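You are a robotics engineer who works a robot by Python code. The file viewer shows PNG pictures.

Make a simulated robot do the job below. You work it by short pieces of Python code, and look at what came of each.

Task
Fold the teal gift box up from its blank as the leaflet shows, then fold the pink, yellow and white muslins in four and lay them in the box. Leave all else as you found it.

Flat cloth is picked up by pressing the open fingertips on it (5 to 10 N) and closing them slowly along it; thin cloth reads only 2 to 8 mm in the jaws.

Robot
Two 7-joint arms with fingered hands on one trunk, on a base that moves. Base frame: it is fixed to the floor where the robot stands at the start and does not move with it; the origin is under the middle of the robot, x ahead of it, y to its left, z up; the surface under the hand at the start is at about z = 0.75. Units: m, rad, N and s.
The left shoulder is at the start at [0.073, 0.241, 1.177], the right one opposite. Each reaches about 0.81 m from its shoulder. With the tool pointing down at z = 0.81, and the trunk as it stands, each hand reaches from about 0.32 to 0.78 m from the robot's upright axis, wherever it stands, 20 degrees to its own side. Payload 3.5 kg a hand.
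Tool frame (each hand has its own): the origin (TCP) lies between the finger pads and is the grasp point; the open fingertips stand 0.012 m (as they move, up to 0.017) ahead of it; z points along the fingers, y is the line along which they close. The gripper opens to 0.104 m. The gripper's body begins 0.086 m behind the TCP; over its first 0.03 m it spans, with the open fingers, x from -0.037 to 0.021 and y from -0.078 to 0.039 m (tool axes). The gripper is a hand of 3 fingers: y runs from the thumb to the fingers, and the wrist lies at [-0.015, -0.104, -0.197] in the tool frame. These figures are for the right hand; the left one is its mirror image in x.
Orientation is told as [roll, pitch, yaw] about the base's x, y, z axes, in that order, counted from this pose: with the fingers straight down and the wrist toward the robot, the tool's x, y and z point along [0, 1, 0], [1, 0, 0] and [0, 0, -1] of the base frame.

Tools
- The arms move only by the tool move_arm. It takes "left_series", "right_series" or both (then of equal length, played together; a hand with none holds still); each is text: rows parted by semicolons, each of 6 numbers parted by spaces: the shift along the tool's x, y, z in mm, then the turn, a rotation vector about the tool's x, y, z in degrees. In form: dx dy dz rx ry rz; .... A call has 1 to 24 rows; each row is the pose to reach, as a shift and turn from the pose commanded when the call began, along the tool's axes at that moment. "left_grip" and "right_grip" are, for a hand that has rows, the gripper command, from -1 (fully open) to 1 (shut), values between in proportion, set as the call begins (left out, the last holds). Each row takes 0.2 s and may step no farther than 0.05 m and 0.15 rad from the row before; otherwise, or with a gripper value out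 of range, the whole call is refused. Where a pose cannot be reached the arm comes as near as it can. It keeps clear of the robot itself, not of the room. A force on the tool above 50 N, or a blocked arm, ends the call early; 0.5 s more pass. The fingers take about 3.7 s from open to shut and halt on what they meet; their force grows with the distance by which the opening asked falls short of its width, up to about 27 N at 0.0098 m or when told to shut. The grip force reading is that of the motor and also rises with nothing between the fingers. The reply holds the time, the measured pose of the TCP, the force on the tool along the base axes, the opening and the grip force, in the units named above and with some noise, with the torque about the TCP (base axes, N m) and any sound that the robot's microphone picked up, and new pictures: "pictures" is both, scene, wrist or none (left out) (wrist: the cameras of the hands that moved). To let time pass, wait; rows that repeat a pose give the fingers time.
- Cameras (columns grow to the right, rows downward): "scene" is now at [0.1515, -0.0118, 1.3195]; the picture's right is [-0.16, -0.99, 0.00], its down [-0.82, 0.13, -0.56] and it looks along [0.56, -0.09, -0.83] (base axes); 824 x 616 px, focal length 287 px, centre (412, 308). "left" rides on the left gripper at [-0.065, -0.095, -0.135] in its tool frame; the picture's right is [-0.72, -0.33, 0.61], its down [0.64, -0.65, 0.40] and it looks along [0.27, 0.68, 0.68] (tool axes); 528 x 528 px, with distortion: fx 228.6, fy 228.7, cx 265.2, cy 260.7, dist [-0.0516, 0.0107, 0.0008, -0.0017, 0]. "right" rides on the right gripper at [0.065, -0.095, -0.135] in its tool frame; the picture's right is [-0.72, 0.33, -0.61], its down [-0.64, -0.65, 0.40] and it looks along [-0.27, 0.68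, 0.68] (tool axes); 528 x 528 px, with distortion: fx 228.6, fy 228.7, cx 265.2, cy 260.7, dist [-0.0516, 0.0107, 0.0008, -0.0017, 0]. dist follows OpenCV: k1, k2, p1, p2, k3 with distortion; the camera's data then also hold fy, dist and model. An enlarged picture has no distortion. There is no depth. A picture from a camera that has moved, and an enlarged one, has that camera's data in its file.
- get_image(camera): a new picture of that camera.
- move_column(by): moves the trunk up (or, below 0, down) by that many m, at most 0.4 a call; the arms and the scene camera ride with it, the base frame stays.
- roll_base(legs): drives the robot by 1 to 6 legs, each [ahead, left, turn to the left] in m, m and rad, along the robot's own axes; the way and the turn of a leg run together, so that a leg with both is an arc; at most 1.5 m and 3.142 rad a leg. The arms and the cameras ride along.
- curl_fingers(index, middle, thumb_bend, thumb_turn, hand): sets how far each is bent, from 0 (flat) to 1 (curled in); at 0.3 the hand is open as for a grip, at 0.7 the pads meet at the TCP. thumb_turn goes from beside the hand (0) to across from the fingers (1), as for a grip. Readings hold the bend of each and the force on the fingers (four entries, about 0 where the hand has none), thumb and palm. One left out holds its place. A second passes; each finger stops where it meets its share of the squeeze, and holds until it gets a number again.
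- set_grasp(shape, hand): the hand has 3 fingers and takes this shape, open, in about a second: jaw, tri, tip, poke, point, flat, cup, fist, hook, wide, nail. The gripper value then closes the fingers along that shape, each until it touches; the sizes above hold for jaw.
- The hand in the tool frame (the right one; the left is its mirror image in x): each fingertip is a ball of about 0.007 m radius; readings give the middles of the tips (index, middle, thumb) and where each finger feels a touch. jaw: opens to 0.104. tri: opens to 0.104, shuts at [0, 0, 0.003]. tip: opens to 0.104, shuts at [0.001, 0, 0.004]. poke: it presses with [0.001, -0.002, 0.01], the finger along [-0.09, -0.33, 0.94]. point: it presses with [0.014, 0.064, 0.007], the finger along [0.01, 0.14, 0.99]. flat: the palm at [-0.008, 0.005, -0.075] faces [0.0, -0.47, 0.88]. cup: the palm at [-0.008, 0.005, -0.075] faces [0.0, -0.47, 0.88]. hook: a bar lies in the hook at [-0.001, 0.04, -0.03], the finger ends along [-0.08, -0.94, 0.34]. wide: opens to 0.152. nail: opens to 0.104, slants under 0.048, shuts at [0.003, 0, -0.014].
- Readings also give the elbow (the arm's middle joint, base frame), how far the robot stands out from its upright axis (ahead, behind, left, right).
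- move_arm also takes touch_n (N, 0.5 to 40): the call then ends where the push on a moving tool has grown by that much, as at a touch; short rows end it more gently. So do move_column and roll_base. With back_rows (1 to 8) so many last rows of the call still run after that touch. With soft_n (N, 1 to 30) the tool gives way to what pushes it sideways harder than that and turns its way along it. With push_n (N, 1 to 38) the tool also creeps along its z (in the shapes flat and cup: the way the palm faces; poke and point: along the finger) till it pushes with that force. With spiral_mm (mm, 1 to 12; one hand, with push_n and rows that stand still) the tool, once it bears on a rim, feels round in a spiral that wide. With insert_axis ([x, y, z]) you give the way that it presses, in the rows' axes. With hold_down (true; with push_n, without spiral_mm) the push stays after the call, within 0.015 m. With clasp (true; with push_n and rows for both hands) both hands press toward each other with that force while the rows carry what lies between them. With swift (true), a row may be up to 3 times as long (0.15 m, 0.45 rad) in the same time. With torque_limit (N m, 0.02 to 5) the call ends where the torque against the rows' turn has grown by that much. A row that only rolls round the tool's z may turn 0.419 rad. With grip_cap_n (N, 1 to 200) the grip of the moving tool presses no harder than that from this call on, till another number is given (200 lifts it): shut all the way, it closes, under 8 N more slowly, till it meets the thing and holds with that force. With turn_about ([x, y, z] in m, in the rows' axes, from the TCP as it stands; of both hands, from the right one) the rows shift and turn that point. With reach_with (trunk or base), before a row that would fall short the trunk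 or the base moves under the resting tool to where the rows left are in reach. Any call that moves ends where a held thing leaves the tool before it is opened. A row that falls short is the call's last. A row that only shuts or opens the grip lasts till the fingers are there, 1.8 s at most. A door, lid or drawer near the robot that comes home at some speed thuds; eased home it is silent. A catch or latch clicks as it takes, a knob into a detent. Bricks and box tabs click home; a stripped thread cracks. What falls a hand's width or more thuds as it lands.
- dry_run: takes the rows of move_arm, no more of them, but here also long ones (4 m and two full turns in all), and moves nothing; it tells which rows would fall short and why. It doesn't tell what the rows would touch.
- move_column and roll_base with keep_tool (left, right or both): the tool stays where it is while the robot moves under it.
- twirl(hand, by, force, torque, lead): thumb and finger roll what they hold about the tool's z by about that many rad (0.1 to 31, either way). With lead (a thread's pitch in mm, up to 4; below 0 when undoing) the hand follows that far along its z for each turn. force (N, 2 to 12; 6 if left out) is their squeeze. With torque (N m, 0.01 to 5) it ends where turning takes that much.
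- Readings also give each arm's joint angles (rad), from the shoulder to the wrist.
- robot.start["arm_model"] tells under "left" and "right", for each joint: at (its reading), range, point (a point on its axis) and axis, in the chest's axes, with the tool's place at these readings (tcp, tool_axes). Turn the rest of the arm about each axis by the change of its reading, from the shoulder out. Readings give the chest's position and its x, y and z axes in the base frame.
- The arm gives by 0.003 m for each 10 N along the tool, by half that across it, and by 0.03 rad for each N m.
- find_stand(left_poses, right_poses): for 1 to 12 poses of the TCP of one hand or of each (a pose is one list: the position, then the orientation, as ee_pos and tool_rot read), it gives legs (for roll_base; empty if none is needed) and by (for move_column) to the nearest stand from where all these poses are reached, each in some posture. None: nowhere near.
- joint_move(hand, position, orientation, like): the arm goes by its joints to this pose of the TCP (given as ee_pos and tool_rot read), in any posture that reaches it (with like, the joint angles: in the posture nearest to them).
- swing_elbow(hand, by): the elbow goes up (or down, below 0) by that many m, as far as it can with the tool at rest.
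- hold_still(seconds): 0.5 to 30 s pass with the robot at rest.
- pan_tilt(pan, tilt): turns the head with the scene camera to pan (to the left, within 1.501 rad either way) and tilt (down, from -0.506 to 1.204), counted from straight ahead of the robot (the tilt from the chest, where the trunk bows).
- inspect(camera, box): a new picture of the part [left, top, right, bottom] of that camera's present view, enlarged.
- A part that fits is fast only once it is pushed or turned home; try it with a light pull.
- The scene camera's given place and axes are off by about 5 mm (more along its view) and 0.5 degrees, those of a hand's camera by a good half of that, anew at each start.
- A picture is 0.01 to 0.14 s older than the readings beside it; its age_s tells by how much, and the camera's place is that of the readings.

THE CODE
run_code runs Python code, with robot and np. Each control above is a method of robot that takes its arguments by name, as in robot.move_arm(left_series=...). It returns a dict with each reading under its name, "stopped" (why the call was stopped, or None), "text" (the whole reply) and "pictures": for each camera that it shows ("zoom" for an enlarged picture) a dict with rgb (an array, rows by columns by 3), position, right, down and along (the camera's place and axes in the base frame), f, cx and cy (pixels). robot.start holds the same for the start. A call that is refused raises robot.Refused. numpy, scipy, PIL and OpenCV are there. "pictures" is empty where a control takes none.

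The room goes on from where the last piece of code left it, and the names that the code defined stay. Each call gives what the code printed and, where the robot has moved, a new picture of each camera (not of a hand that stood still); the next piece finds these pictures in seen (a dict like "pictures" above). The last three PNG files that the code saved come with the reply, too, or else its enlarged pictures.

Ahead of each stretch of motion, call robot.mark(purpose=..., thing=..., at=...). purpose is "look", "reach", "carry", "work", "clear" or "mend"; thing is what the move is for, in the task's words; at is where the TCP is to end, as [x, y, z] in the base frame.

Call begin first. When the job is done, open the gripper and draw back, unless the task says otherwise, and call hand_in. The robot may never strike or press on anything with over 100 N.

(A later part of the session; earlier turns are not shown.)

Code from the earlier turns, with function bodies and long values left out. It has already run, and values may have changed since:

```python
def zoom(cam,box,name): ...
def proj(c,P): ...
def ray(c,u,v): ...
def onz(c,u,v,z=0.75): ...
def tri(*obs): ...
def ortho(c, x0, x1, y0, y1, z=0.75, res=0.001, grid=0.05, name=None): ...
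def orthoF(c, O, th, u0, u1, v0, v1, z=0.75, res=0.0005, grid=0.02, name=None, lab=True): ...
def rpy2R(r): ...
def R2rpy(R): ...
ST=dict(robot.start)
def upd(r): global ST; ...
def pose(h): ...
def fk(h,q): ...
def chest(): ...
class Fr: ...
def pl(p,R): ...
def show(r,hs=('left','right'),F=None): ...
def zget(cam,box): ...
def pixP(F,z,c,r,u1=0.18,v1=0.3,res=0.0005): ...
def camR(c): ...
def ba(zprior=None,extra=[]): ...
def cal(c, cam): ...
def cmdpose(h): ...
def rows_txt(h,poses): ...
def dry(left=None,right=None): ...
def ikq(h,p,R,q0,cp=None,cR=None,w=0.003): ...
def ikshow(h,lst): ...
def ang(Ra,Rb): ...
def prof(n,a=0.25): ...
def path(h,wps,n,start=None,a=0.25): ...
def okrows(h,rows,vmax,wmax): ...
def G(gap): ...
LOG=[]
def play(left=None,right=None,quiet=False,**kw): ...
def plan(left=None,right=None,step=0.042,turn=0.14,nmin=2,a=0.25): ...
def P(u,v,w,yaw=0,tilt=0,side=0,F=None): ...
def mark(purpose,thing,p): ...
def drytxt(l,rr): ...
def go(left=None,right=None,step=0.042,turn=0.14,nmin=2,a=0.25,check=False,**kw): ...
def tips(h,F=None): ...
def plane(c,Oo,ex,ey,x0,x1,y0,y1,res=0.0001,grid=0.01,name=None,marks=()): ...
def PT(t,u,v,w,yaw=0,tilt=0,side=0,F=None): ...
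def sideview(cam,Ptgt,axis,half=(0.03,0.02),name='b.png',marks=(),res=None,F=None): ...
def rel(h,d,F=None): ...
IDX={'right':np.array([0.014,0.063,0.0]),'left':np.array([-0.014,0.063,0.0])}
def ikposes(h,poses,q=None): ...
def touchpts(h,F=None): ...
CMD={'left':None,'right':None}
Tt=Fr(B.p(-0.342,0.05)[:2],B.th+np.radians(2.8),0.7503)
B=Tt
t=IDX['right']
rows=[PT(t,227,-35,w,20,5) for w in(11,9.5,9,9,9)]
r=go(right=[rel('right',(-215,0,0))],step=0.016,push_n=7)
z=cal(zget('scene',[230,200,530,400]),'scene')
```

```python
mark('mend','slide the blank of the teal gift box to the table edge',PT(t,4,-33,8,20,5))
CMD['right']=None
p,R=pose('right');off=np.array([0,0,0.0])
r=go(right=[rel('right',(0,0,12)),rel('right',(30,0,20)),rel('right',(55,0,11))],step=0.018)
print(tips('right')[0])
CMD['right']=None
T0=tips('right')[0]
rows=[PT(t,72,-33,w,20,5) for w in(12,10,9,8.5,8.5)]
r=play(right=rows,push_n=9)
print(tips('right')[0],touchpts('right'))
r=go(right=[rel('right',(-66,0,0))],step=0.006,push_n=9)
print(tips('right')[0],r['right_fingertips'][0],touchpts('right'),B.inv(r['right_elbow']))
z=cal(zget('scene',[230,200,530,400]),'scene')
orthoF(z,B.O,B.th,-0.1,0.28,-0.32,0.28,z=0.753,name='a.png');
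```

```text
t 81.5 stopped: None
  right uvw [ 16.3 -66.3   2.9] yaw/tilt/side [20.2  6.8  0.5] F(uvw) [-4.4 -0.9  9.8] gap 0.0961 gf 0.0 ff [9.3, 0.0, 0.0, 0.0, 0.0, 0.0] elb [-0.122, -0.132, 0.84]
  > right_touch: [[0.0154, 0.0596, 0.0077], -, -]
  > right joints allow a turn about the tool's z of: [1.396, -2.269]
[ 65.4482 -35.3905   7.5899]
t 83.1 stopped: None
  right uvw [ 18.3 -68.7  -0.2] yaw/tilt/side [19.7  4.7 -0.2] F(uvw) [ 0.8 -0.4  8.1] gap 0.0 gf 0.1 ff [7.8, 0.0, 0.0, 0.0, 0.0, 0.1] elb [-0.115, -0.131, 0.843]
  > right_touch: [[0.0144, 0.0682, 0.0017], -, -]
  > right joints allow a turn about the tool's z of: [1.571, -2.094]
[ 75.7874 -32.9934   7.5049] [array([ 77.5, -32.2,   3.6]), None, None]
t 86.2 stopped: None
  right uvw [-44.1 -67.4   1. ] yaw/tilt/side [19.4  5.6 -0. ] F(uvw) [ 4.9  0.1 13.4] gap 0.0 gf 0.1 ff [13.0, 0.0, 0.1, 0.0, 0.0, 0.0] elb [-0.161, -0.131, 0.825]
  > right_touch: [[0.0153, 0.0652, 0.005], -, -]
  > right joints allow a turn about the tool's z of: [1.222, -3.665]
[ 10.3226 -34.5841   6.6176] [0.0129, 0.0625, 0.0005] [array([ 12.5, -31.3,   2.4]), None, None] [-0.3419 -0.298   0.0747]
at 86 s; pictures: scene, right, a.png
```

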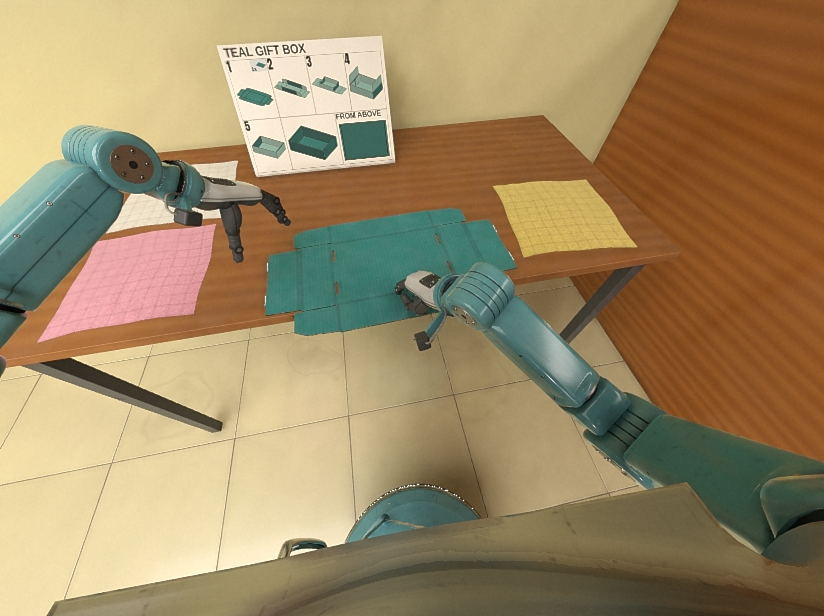

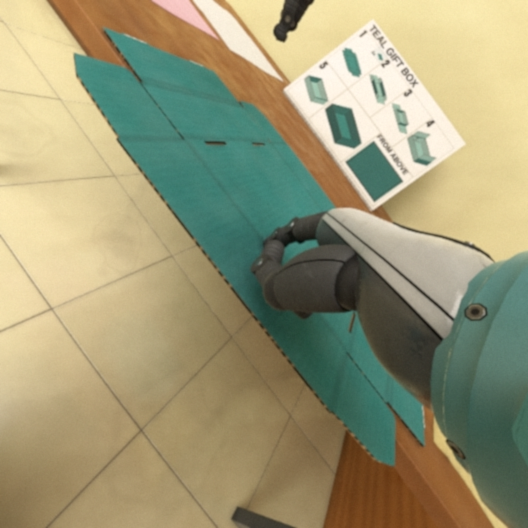

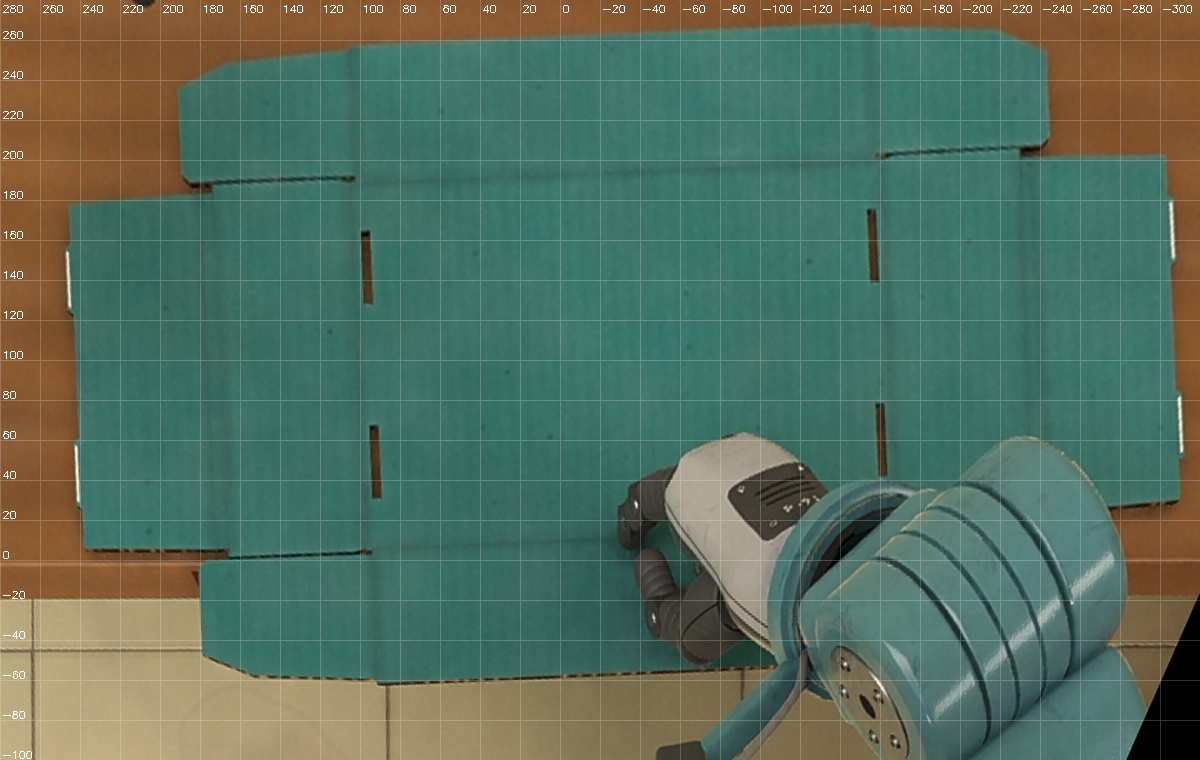

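```python
import re,json
RC={'left':CMD['left'][1] if CMD['left'] else pose('left')[1],'right':B.rot(20,5)}
def cmdfix(h,R=None):
    txt=robot.dry_run(**{h+'_series':'0 0 0 0 0 0'})['text']
    m=re.search(h+r' fingertips at the last pose[^:]*: (\[\[.*\]\])',txt);W=np.array(json.loads(m.group(1)))
    R=RC[h] if R is None else R
    p=(W-np.array(ST[h+'_fingertips'])@R.T).mean(0)
    CMD[h]=(p,R);RC[h]=R;return p,R
_play=play
def play(left=None,right=None,quiet=False,**kw):
    a=dict(kw);st={h:cmdpose(h) for h in('left','right')}
    if left: a['left_series']=rows_txt('left',left)
    if right: a['right_series']=rows_txt('right',right)
    r=upd(robot.move_arm(**a));LOG.append(r)
    for h,rows in(('left',left),('right',right)):
        if not rows: continue
        if r['stopped'] is None and 'out of reach' not in r['text']:
            CMD[h]=rows[-1];RC[h]=rows[-1][1]
            if 'push_n' in kw: cmdfix(h)
        else:
            m=re.search(r'row (\d+)',r['stopped'] or r['text']);k=min(int(m.group(1)),len(rows))-1 if m else len(rows)-1
            same=ang(rows[k][1],(rows[k-1] if k else st[h])[1])<0.01
            cmdfix(h,rows[k][1] if same and r['stopped'] else pose(h)[1])
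    if not quiet: show(r,[h for h,x in(('left',left),('right',right)) if x])
    return r
def cmdtip(h,t,F=None):
    p,R=cmdpose(h);return np.round((F or B).inv(p+R@t)*1000,1)
cmdfix('right');print(cmdtip('right',t))
mark('mend','slide the blank of the teal gift box to the table edge',PT(t,2,-55,8,20,5))
r=go(right=[PT(t,10,-35,14,20,5),PT(t,22,-46,18,20,5),PT(t,33,-55,12,20,5),PT(t,32,-55,0.5,20,5)],step=0.01)
print(tips('right')[0],touchpts('right'))
r=go(right=[PT(t,-1,-55,0.5,20,5)],step=0.005)
print(tips('right')[0],touchpts('right'))
z=cal(zget('scene',[230,200,530,400]),'scene')
orthoF(z,B.O,B.th,-0.1,0.28,-0.32,0.28,z=0.753,name='a.png');
```

```text
[  7.3 -33.9  -2.1]
t 88.4 stopped: None
  right uvw [-23.7 -89.6   1.8] yaw/tilt/side [19.8  4.7 -0.2] F(uvw) [-3.5 -1.9 10.8] gap 0.0 gf 0.1 ff [10.6, 0.0, 0.0, 0.0, 0.1, 0.0] elb [-0.154, -0.143, 0.832]
  > right_touch: [[0.0149, 0.065, 0.0038], -, -]
  > right joints allow a turn about the tool's z of: [1.396, -3.491]
[ 31.3336 -54.5937   6.6697] [array([ 32.5, -53.5,   3.3]), None, None]
t 90.5 stopped: None
  right uvw [-53.7 -89.2   1.4] yaw/tilt/side [19.6  4.9 -0.2] F(uvw) [4.  0.8 8.9] gap 0.0 gf 0.1 ff [8.9, 0.0, 0.0, 0.1, 0.0, 0.0] elb [-0.177, -0.142, 0.825]
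  > right_touch: [[0.0147, 0.0656, 0.004], -, -]
  > right joints allow a turn about the tool's z of: [1.396, -3.84]
[  1.2304 -54.5865   7.8478] [array([  3.2, -53.3,   2.9]), None, None]
at 91 s; pictures: scene, right, a.png
```

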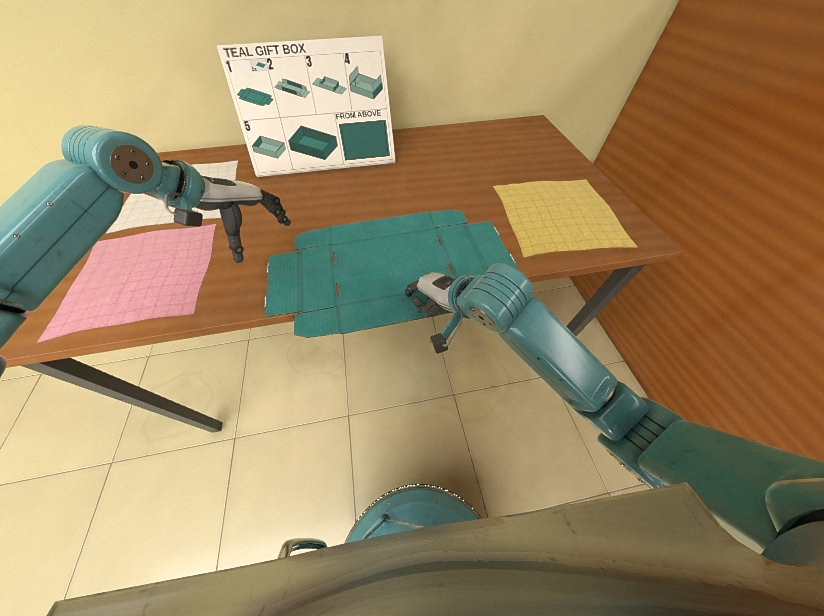

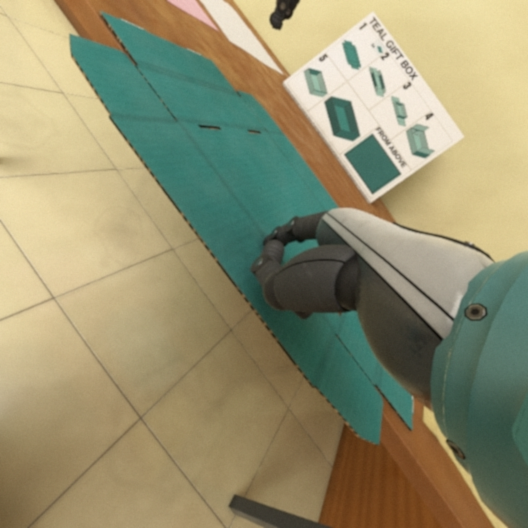

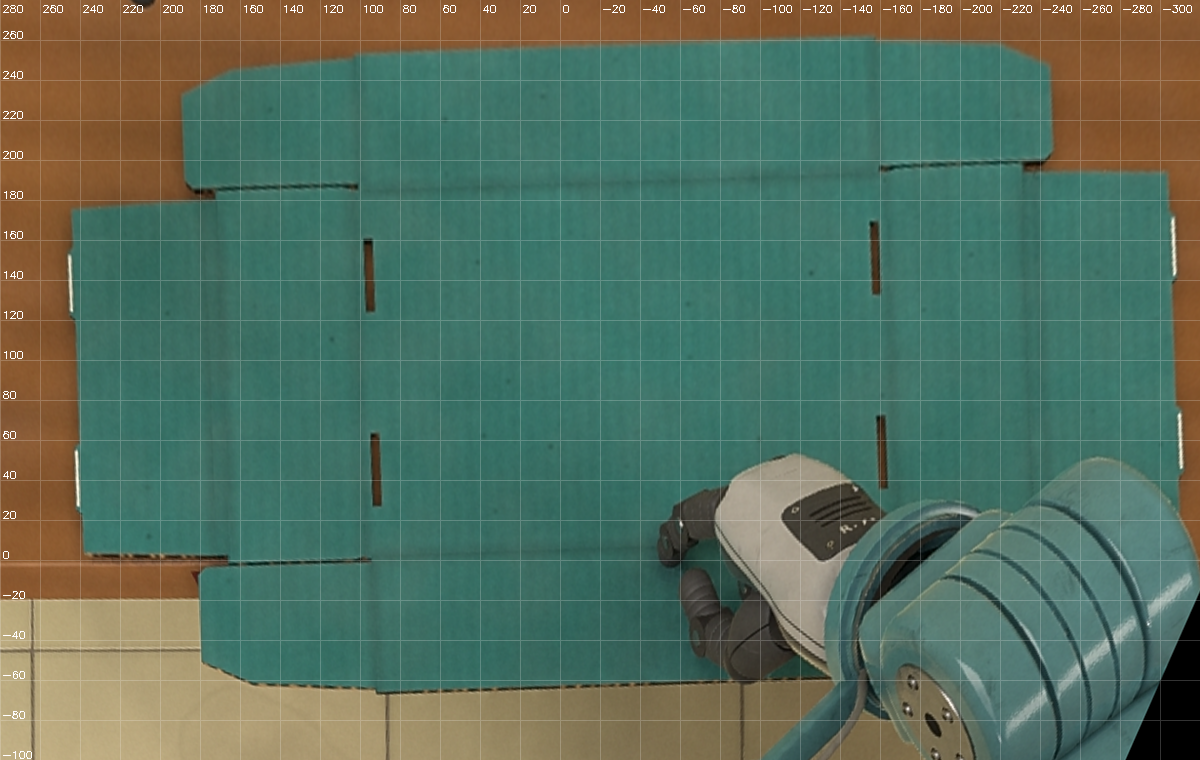

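```python
for i in range(2):
    r=upd(robot.hold_still(seconds=0.6));print(r['time'],np.round(np.array(r['right_wrist_force'])@B.R,2),r['right_finger forces'],r['right_touch'],r['right_fingertips'][0])
c=cal(robot.get_image(camera='left')['pictures']['left'],'left')
uv=proj(c,B.p(0.003,-0.054,0.02));print(uv)
zoom('left',[int(uv[0])-45,max(0,int(uv[1])-45),int(uv[0])+45,int(uv[1])+45],'a.png')
zoom('right',[215,215,325,325],'b.png')
zoom('right',[60,10,240,190],'c.png');
```

```text
91.1 [4.16 1.15 9.3 ] [9.6, 0.0, 0.0, 0.0, 0.0, 0.1] [[0.0149, 0.0651, 0.004], None, None] [0.0136, 0.0638, -0.0003]
91.7 [4.12 1.56 9.2 ] [9.4, 0.0, 0.0, 0.0, 0.0, 0.1] [[0.015, 0.0652, 0.0058], None, None] [0.0138, 0.0626, -0.0004]
[486.9057 100.9585]
Traceback (most recent call last):
  File "code34", line 6, in <module>
    zoom('left',[int(uv[0])-45,max(0,int(uv[1])-45),int(uv[0])+45,int(uv[1])+45],'a.png')
    ~~~~^^^^^^^^^^^^^^^^^^^^^^^^^^^^^^^^^^^^^^^^^^^^^^^^^^^^^^^^^^^^^^^^^^^^^^^^^^^^^^^^^
  File "code2", line 3, in zoom
    r=robot.inspect(camera=cam,box=box)
Refused: 531 is not a number from 0 to 528
at 92 s; pictures: scene
```

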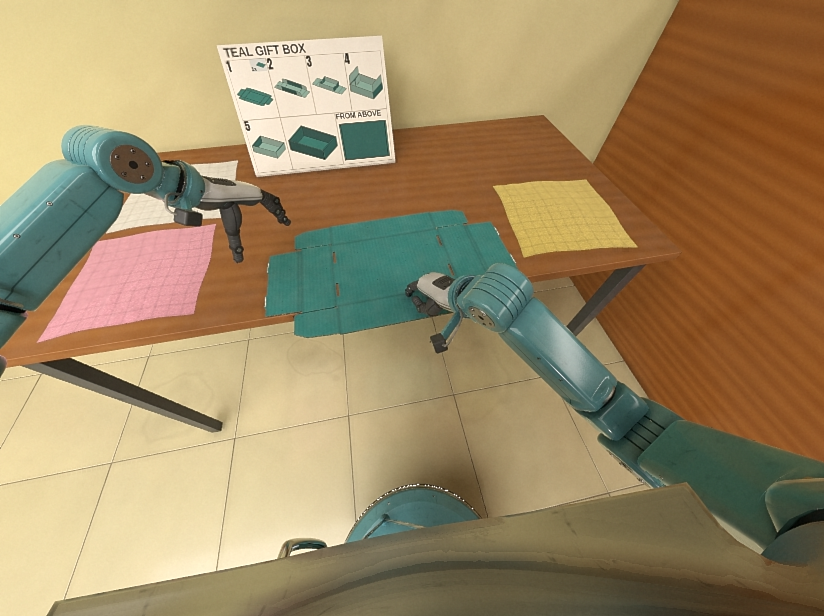

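```python
mark('reach','far long wall of the teal gift box',P(240,-35,5))
r=upd(robot.set_grasp(shape='hook',hand='left'));print(r['left_fingertips'],r['left_bend'],r['left_finger_gap'])
c=cal(robot.get_image(camera='scene')['pictures']['scene'],'scene')
zoom('scene',[190,165,310,255],'a.png')
zoom('left',[150,150,400,400],'b.png');
print(tips('left'))
```

```text
[[-0.0077, 0.0348, -0.0147], [0.01, 0.0399, -0.0077], [-0.0501, 0.0476, -0.0422]] [0.56, 0.48, 0.74, 0.17] 0.04
[[131.414  181.7    125.2043]
 [146.7449 191.9215 118.2197]
 [113.7806 141.0976 152.7426]]
at 93 s; pictures: scene, right, left, a.png, b.png
```

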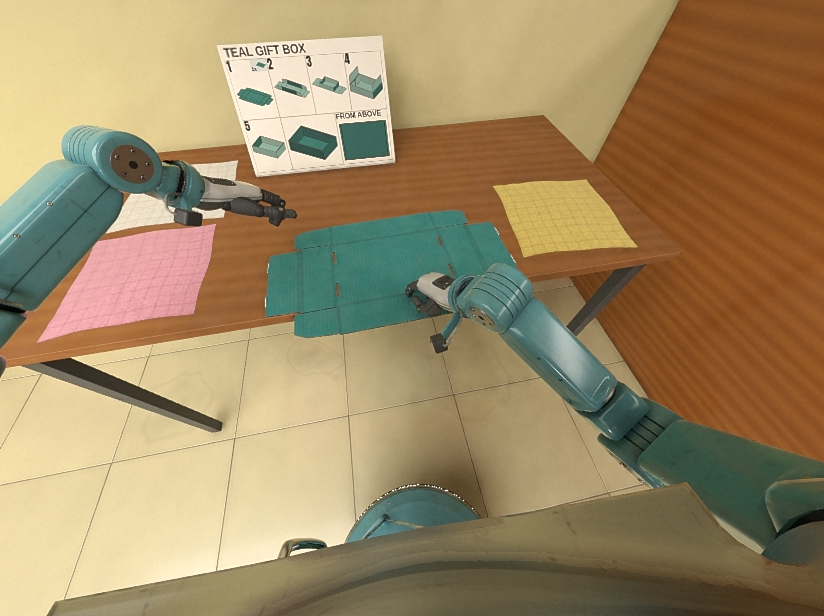

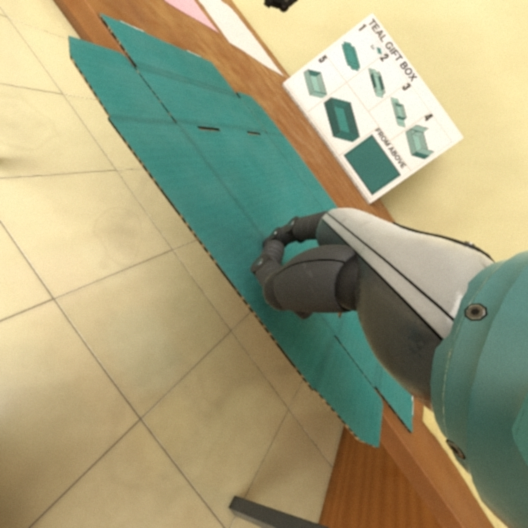

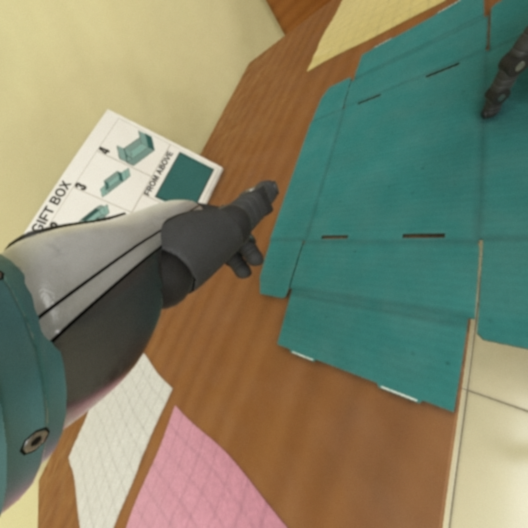

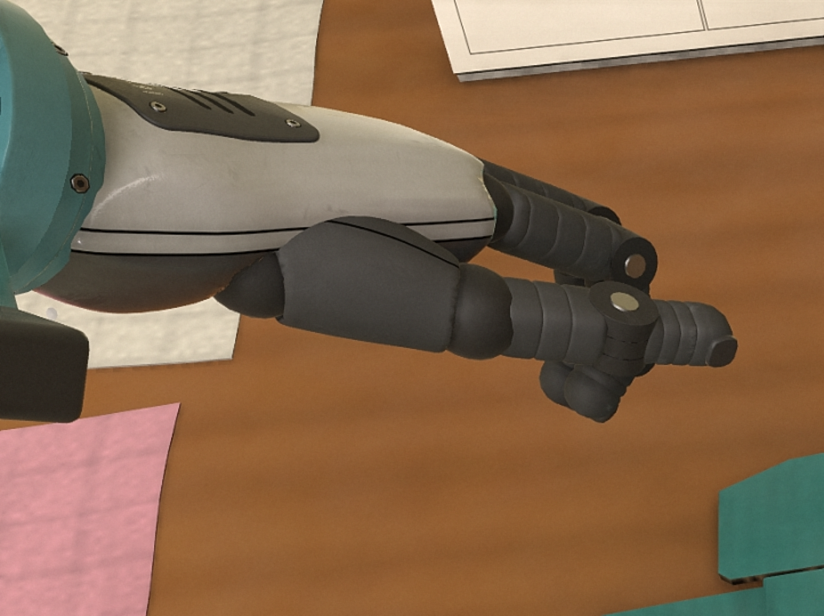

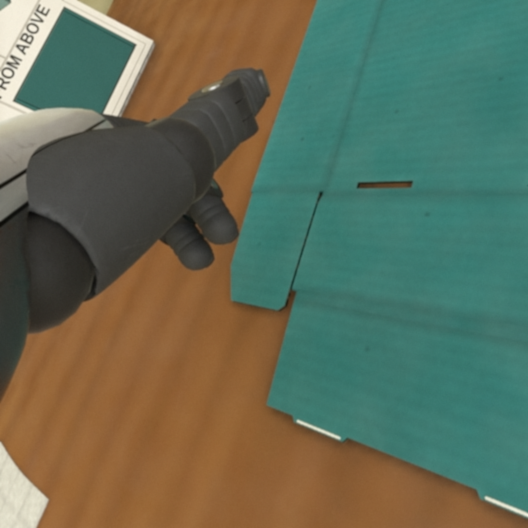

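```python
M=np.array([0.01,0.0399,-0.0077])
CMD['left']=CMD['left'] or pose('left')
for yl in(-10,-25):
  for tl in (5,12):
    ikposes('left',[PT(M,272,-39,8,yl,tl)])
Ls=[PT(M,230,0,60,-20,10),PT(M,272,-39,8,-15,10),PT(M,218,-39,8,-15,10),PT(M,200,0,25,-15,0),PT(M,200,0,25,-15,0),PT(M,150,0,55,-15,0),PT(M,105,0,50,-15,0)]
Rs=[PT(t,-10,-100,30,45,0),PT(t,-22,-120,25,60,0),PT(t,-22,-120,25,60,0),PT(t,-22,-120,2,60,0),PT(t,40,-120,8,60,0),PT(t,40,-120,8,60,0),PT(t,40,-120,8,60,0)]
dry(Ls,Rs)
ikposes('left',Ls);ikposes('right',Rs)
```

```text
left [232. -42.  -3.] err 0.0338 0.107 [ 1.46 -0.29 -1.3   0.2   0.69 -0.56  0.66] elb [-0.173  0.133  0.26 ] ext 0.583
left [233. -42.  -8.] err 0.0275 0.072 [ 1.43 -0.29 -1.34  0.2   0.54 -0.48  0.81] elb [-0.177  0.132  0.25 ] ext 0.583
left [232. -32.  -3.] err 0.0315 0.102 [ 1.45 -0.24 -1.17  0.2   0.94 -0.5   0.11] elb [-0.166  0.149  0.26 ] ext 0.583
left [234. -32.  -8.] err 0.0246 0.066 [ 1.42 -0.23 -1.16  0.2   0.9  -0.39  0.13] elb [-0.169  0.151  0.25 ] ext 0.583
left hand would fall short: row 2, 3 (row 2: the arm is stretched; short by 0.04 m and 0.035 rad; another posture of the arm reaches the last pose; with reach_with the robot looks for a place from which the rows are in reach)
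left fingertips at the last pose, as now bent (base frame): [[0.345, -0.011, 0.808], [0.36, 0.001, 0.801], [0.332, -0.053, 0.835]]
right fingertips at the last pose, as now bent (base frame): [[0.255, -0.091, 0.758], [0.22, -0.154, 0.817], [0.229, -0.109, 0.786]]
left [191.   4.  45.] err 0.0001 0.000 [ 1.36  0.04 -1.08  0.84  0.58 -0.85  0.51] elb [-0.157  0.232  0.231] ext 0.553
left [233. -39.  -7.] err 0.0272 0.075 [ 1.42 -0.28 -1.11  0.2   0.54 -0.47  0.54] elb [-0.173  0.138  0.253] ext 0.583
left [179. -39.  -7.] err 0.0001 0.000 [ 1.34 -0.16 -1.16  0.57  0.43 -0.73  0.71] elb [-0.171  0.173  0.226] ext 0.573
left [159.   1.  17.] err 0.0000 0.000 [ 1.37 -0.02 -1.11  0.79  0.61 -1.01  0.58] elb [-0.159  0.213  0.232] ext 0.558
left [159.   1.  17.] err 0.0000 0.000 [ 1.37 -0.02 -1.11  0.79  0.61 -1.01  0.58] elb [-0.159  0.213  0.232] ext 0.558
left [109.   1.  47.] err 0.0000 0.000 [ 1.31  0.13 -1.12  1.23  0.55 -1.24  0.75] elb [-0.163  0.259  0.216] ext 0.507
left [64.  1. 42.] err 0.0000 0.000 [ 1.24  0.2  -1.14  1.47  0.5  -1.35  0.87] elb [-0.173  0.281  0.198] ext 0.469
right [ -46. -155.   30.] err 0.0000 0.000 [ 0.65  0.54 -0.44  1.98  0.84 -1.42 -0.14] elb [-0.328 -0.374  0.115] ext 0.366
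right [ -43. -183.   25.] err 0.0000 0.000 [ 0.69  0.59 -0.41  1.84  1.09 -1.43 -0.51] elb [-0.322 -0.388  0.128] ext 0.397
right [ -43. -183.   25.] err 0.0000 0.000 [ 0.69  0.59 -0.41  1.84  1.09 -1.43 -0.51] elb [-0.322 -0.388  0.128] ext 0.397
right [ -43. -183.    2.] err 0.0000 0.000 [ 0.66  0.58 -0.42  1.81  1.07 -1.38 -0.55] elb [-0.33  -0.385  0.122] ext 0.405
right [  19. -183.    8.] err 0.0000 0.000 [ 0.85  0.48 -0.46  1.52  1.07 -1.38 -0.66] elb [-0.28  -0.359  0.138] ext 0.461
right [  19. -183.    8.] err 0.0000 0.000 [ 0.85  0.48 -0.46  1.52  1.07 -1.38 -0.66] elb [-0.28  -0.359  0.138] ext 0.461
right [  19. -183.    8.] err 0.0000 0.000 [ 0.85  0.48 -0.46  1.52  1.07 -1.38 -0.66] elb [-0.28  -0.359  0.138] ext 0.461
at 93 s; pictures: scene
```

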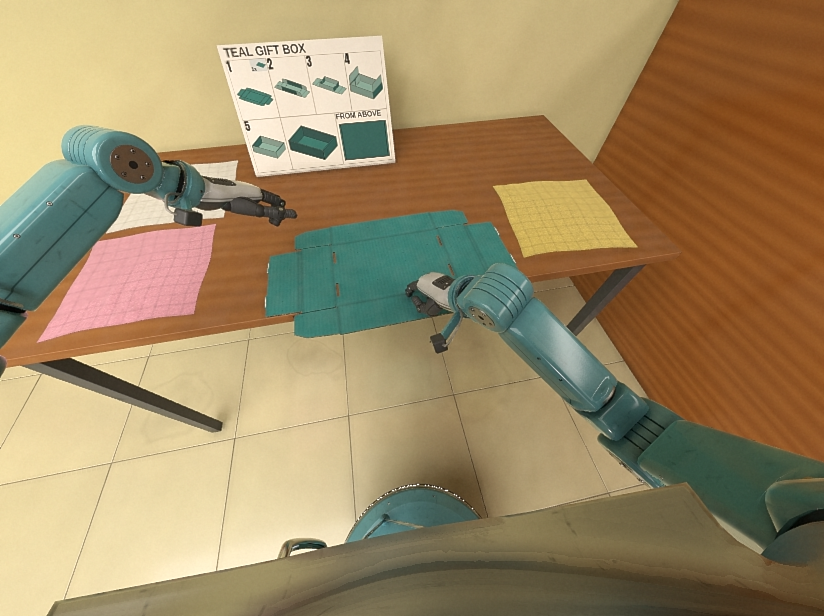

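```python
def base_to(u,v,dth,**kw):
    # shift (table frame, mm) and turn (rad) as one leg
    hd=ST['robot x, y, heading'][2];d=B.R[:2,:2]@np.array([u,v])/1000
    a=hd+dth/2;Rm=np.array([[np.cos(a),np.sin(a)],[-np.sin(a),np.cos(a)]]);x=Rm@d
    old=np.array(ST['robot x, y, heading'])
    r=upd(robot.roll_base(legs=[[float(x[0]),float(x[1]),float(dth)]],**kw))
    for h in('left','right'):
        RC[h]=pose(h)[1];CMD[h]=None
    return r
mark('reach','far long wall of the teal gift box',PT(M,272,-39,8,-15,10))
r=go(right=[PT(t,-2,-55,18,22,5),PT(t,-70,-90,30,55,0)])
r=base_to(50,-45,B.th-ST['robot x, y, heading'][2]);show(r);print(r['robot x, y, heading'],B.th)
print('shoulders',[B.inv(chest()[0]+chest()[1]@np.array([0.02,s*0.2405,0])) for s in(1,-1)])
r=go([PT(M,250,20,70,-22,8),PT(M,273,-39,14,-15,8)],[PT(t,-25,-125,28,60,0)])
print(tips('left'))
z=cal(zget('scene',[220,200,520,420]),'scene')
orthoF(z,B.O,B.th,-0.1,0.30,-0.32,0.28,z=0.753,name='a.png');
```

```text
t 95.1 stopped: None
  right uvw [ -96.3 -149.9   33.3] yaw/tilt/side [54.6 -1.9  0.7] F(uvw) [ 0.4 -0.1  0. ] gap 0.0 gf 0.0 ff [0.0, 0.0, 0.1, 0.1, 0.1, 0.1] elb [-0.194, -0.225, 0.874]
  > right joints allow a turn about the tool's z of: [1.745, -3.316]
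t 96.3 stopped: None
  left uvw [153.6 185.5 110. ] yaw/tilt/side [-38.3   0.2   0. ] F(uvw) [ 0.   0.5 -0.6] gap 0.04 gf 0.1 ff [0.0, 0.1, 0.1, 0.0, 0.0, 0.0] elb [0.235, 0.456, 1.002]
  right uvw [ -40.9 -180.8   33.1] yaw/tilt/side [56.5 -1.9  0.6] F(uvw) [ 0.4  0.3 -0.1] gap 0.0961 gf 0.0 ff [0.0, 0.0, 0.0, 0.1, 0.1, 0.0] elb [-0.1479, -0.2821, 0.874]
[-0.214, 0.1797, -0.344] -0.3388818439040006
shoulders [array([-0.3933,  0.2138,  0.3461]), array([-0.3964, -0.2672,  0.346 ])]
t 99.2 stopped: None
  left uvw [232.9 -38.9   1.5] yaw/tilt/side [-14.9   8.3  -0.1] F(uvw) [ 0.   0.9 -1.7] gap 0.04 gf 0.1 ff [0.1, 0.0, 0.0, 0.0, 0.0, 0.0] elb [0.202, 0.231, 0.977]
  right uvw [ -46.3 -187.3   28.3] yaw/tilt/side [59.9 -0.2  0.3] F(uvw) [0.7 0.7 0. ] gap 0.0961 gf 0.1 ff [0.0, 0.0, 0.0, 0.0, 0.0, 0.0] elb [-0.162, -0.288, 0.876]
  > left joints allow a turn about the tool's z of: [0.349, -0.524]
  > right joints allow a turn about the tool's z of: [1.745, -3.316]
[[260.4008 -54.9281  23.0797]
 [269.5966 -38.4526  16.8495]
 [260.5276 -96.9248  49.3146]]
at 99 s; pictures: scene, right, left, a.png
```

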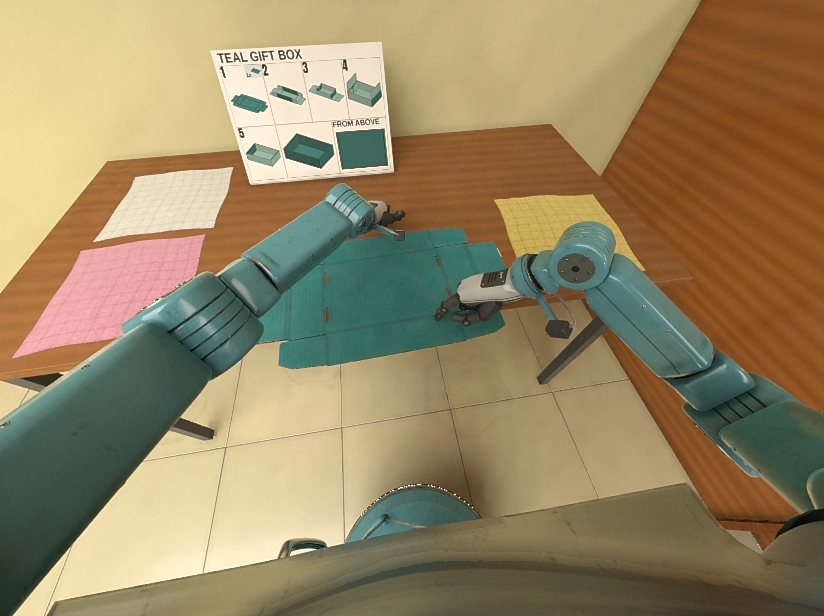

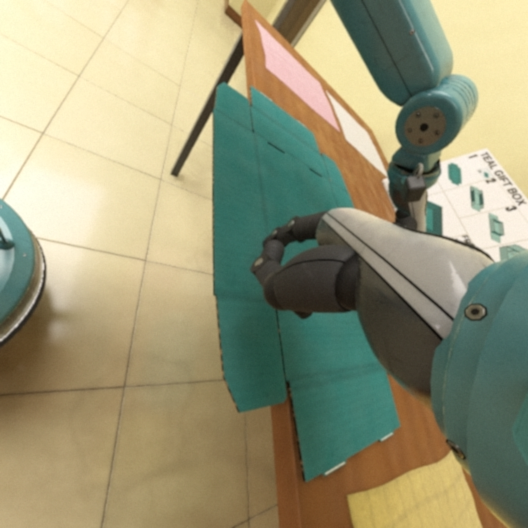

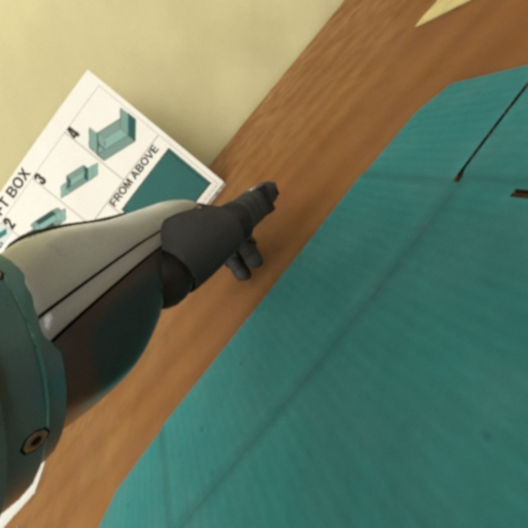

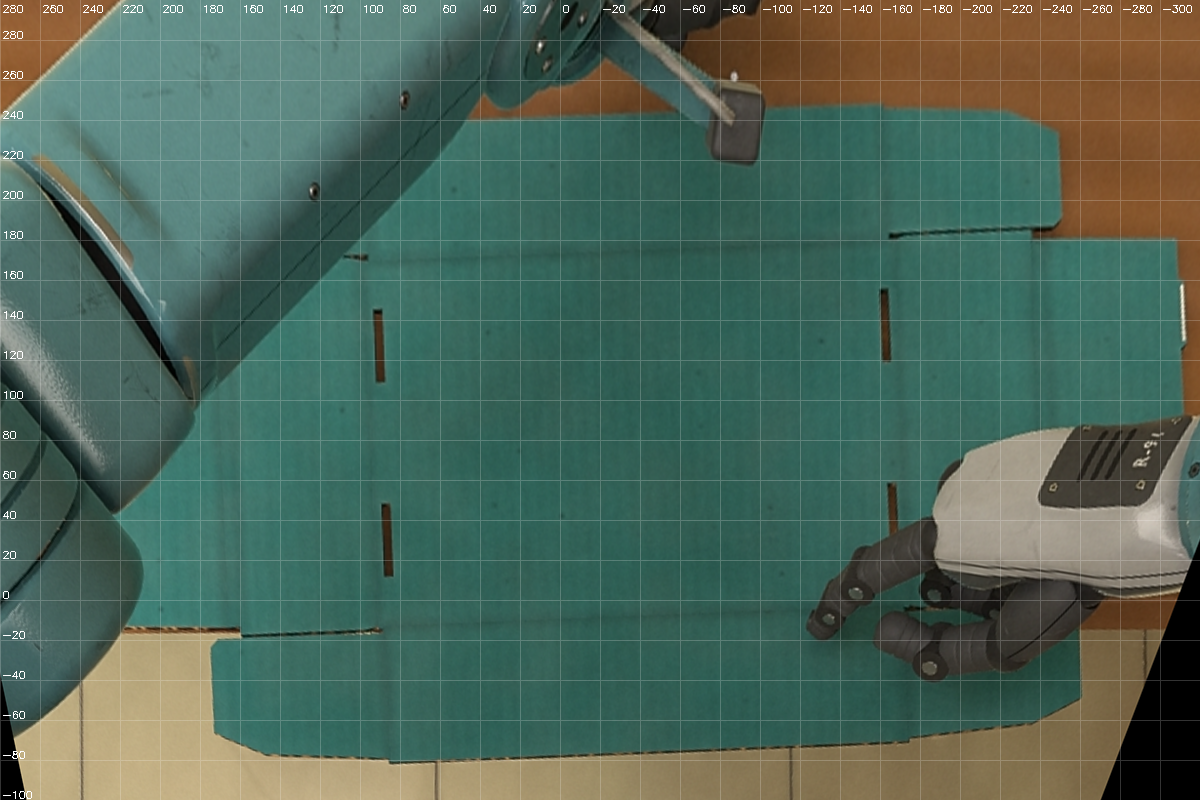

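```python
print(ST['left_fingertips'],ST['left_bend'])
M=np.array(ST['left_fingertips'][1])
mark('work','slide the blank of the teal gift box to the table edge',PT(M,219,-55,8,-15,5))
rows=[PT(M,u,v,w,-15,tl) for u,v,w,tl in((265,-45,14,7),(259,-52,12,5),(256,-55,10,4),(256,-55,8.5,4),(256,-55,7.5,4),(256,-55,6.5,4),(256,-55,5.5,4),(256,-55,4.5,4))]
r=play(left=rows,touch_n=3)
print(tips('left'),touchpts('left'))
T=tips('left')
sideview('right',(0.255,-0.055,0.025),0,(0.05,0.035),marks=[(T[1][0]/1000,T[1][2]/1000)]);
```

```text
[[-0.0084, 0.0335, -0.0169], [0.0099, 0.0372, -0.0101], [-0.049, 0.0481, -0.0412]] [0.6, 0.52, 0.76, 0.14]
t 101.9 stopped: stopped in row 8 (left hand): the force on the tool changed by as much as was asked; the commanded pose now lies on the row's line, as far along as the tool got
  left uvw [218.6 -55.3  -6.2] yaw/tilt/side [-14.9   4.4   0.1] F(uvw) [0.3 0.3 0.7] gap 0.04 gf 0.0 ff [0.1, 0.9, 0.0, 0.0, 0.0, 0.1] elb [0.2, 0.213, 0.995]
  > left_touch: [-, [0.0093, 0.0335, -0.0029], -]
  > left joints allow a turn about the tool's z of: [0.175, -0.349]
  > stopped in row 8 (left hand): the force on the tool changed by as much as was asked; the commanded pose now lies on the row's line, as far along as the tool got
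[[ 247.4662  -71.7274   13.2101]
 [ 255.9733  -55.3536    8.0392]
 [ 249.2784 -114.2732   38.4802]] [None, array([253.1, -54.9,  -0.7]), None]
at 102 s; pictures: scene, left, b.png
```

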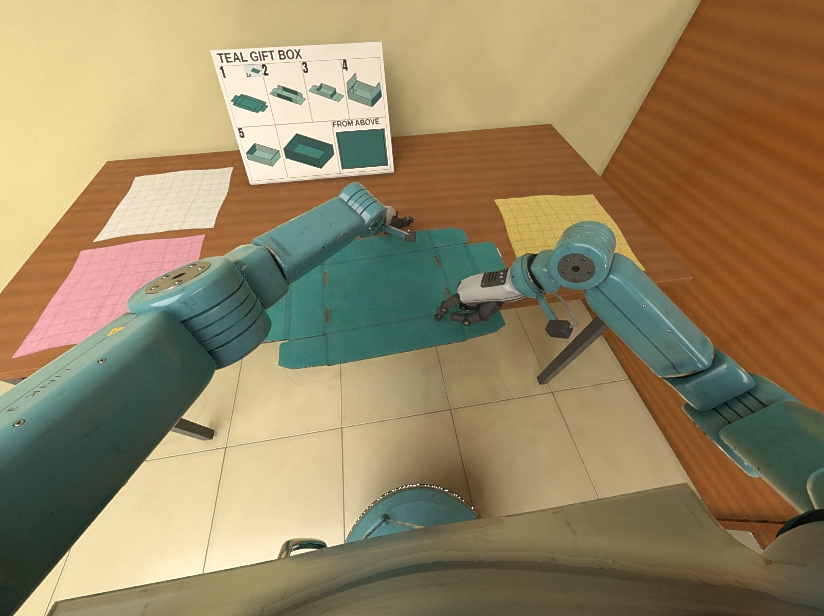

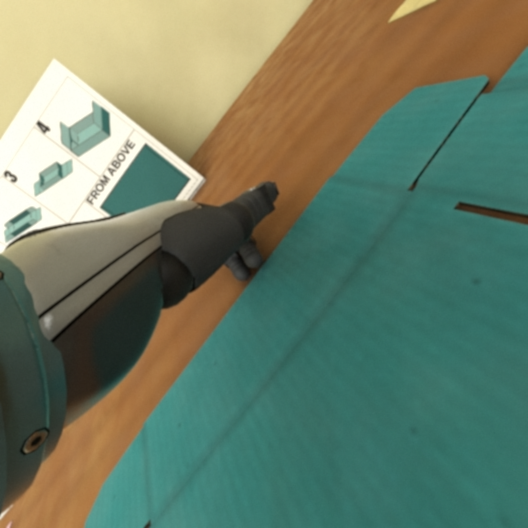

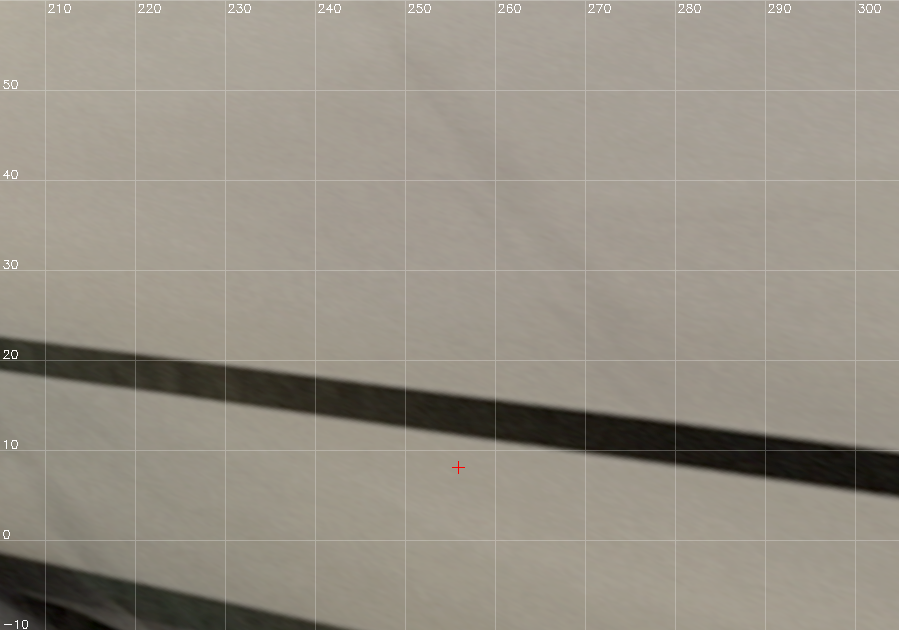

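```python
print(cmdtip('left',M))
r=go(left=[rel('left',(-39,0,-0.5))],step=0.005)
print(tips('left'),touchpts('left'))
z=cal(zget('scene',[220,200,520,420]),'scene')
orthoF(z,B.O,B.th,-0.14,0.26,-0.32,0.28,z=0.753,name='a.png');
```

```text
[255.3 -54.8   6.2]
t 104.3 stopped: None
  left uvw [179.5 -55.   -5.7] yaw/tilt/side [-15.    4.1   0.2] F(uvw) [1.5 0.2 1.6] gap 0.04 gf 0.1 ff [0.1, 2.4, 0.1, 0.0, 0.0, 0.1] elb [0.221, 0.259, 0.988]
  > left_touch: [-, [0.0089, 0.033, -0.0041], -]
  > left joints allow a turn about the tool's z of: [0.524, -0.873]
[[ 208.4072  -71.504    13.5325]
 [ 216.9406  -54.1932    7.063 ]
 [ 210.2919 -114.1325   38.6576]] [None, array([213.3, -54.8,   0.8]), None]
at 104 s; pictures: scene, left, a.png
```

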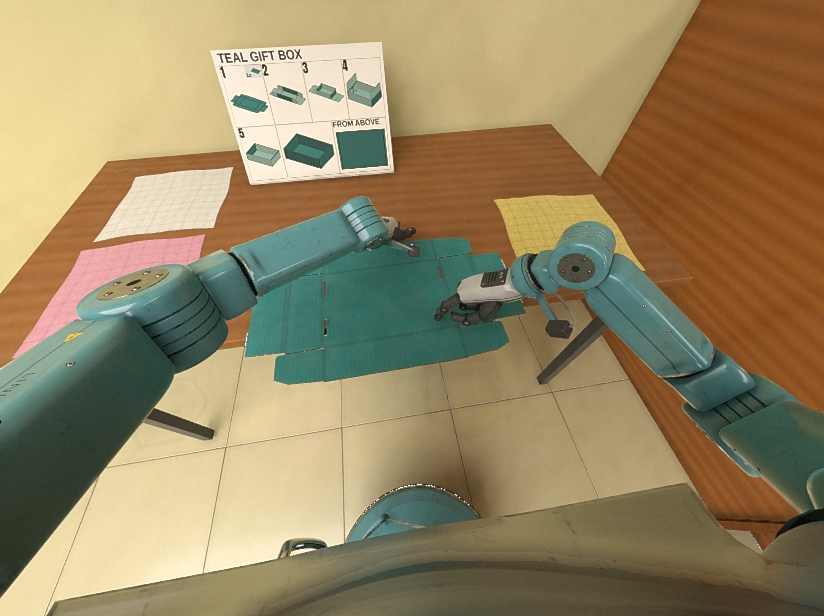

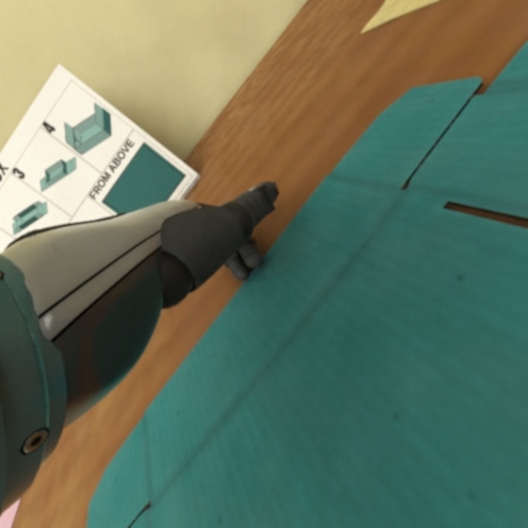

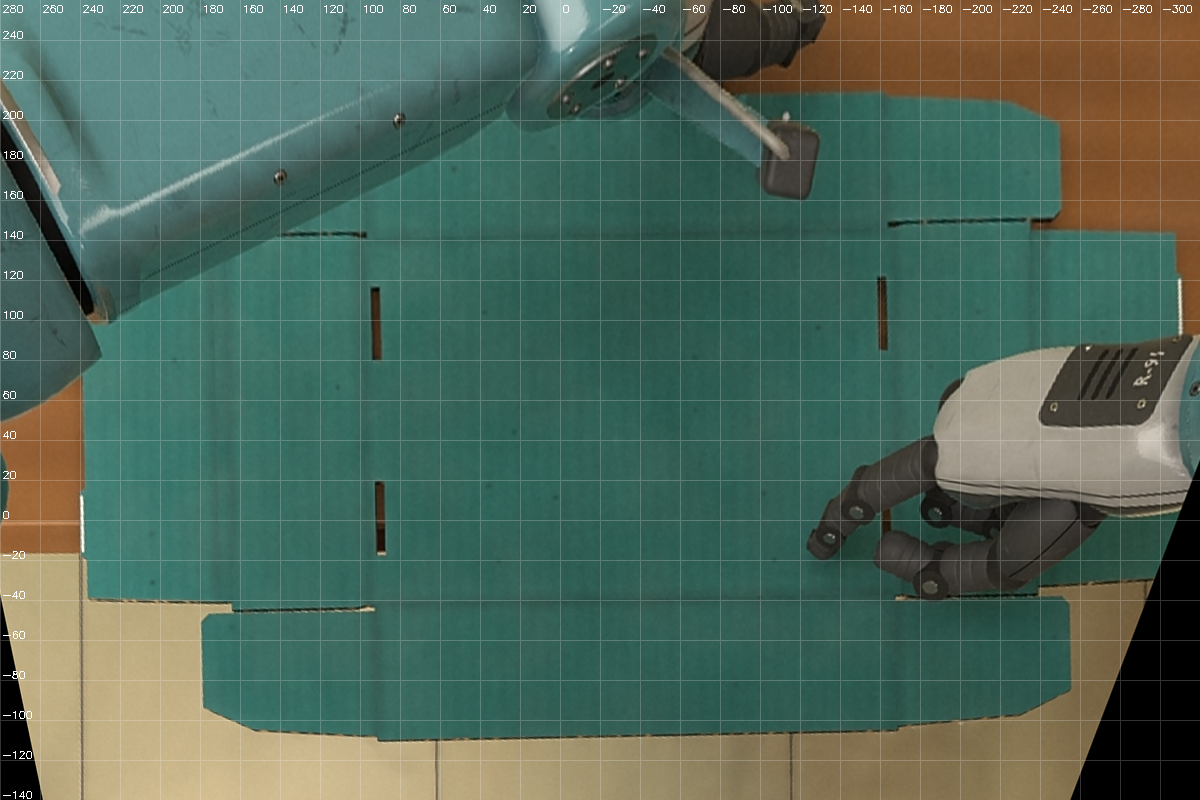

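```python
K=Fr(B.p(0.052,-0.0355)[:2],B.th+np.radians(1.2),0.7503)
I=np.array(ST['left_fingertips'][0])
mark('work','tip the blank to lift the far long wall of the teal gift box',PT(t,-22,-105,3,60,0))
r=go([PT(M,228,-48,12,-15,4),PT(I,226,10,22,-15,0)],[PT(t,-22,-105,11,60,0)],step=0.015)
r=go(right=[PT(t,-23,-105,1.5,60,0)],step=0.0016)
print(tips('right')[0],touchpts('right'),tips('left'))
zoom('left',[150,150,400,400],'a.png');
```

```text
t 106.7 stopped: None
  left uvw [196.5  26.6   5.4] yaw/tilt/side [-15.    0.3  -0.2] F(uvw) [ 0.7 -0.2 -1.3] gap 0.04 gf 0.1 ff [0.1, 0.1, 0.0, 0.0, 0.0, 0.0] elb [0.239, 0.309, 0.995]
  right uvw [ -43.4 -167.7   11.6] yaw/tilt/side [59.9 -0.2  0.3] F(uvw) [ 0.3 -0.2  0. ] gap 0.0961 gf 0.1 ff [0.1, 0.0, 0.0, 0.0, 0.0, 0.0] elb [-0.153, -0.275, 0.867]
  > left joints allow a turn about the tool's z of: [0.698, -1.047]
  > right joints allow a turn about the tool's z of: [1.92, -3.316]
t 108.5 stopped: None
  right uvw [ -44.4 -167.3    2.8] yaw/tilt/side [59.9 -0.   0.3] F(uvw) [-0.4 -0.4  2.1] gap 0.0961 gf 0.2 ff [2.1, 0.0, 0.0, 0.1, 0.0, 0.1] elb [-0.158, -0.273, 0.865]
  > right_touch: [[0.0104, 0.0699, 0.0053], -, -]
  > right joints allow a turn about the tool's z of: [1.92, -3.316]
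[ -23.5445 -106.1488    2.263 ] [array([ -18.4, -101.6,   -2.4]), None, None] [[226.4636   9.8361  22.7924]
 [234.5588  27.2149  15.9523]
 [229.9881 -33.0546  47.2868]]
at 109 s; pictures: scene, right, left, a.png
```

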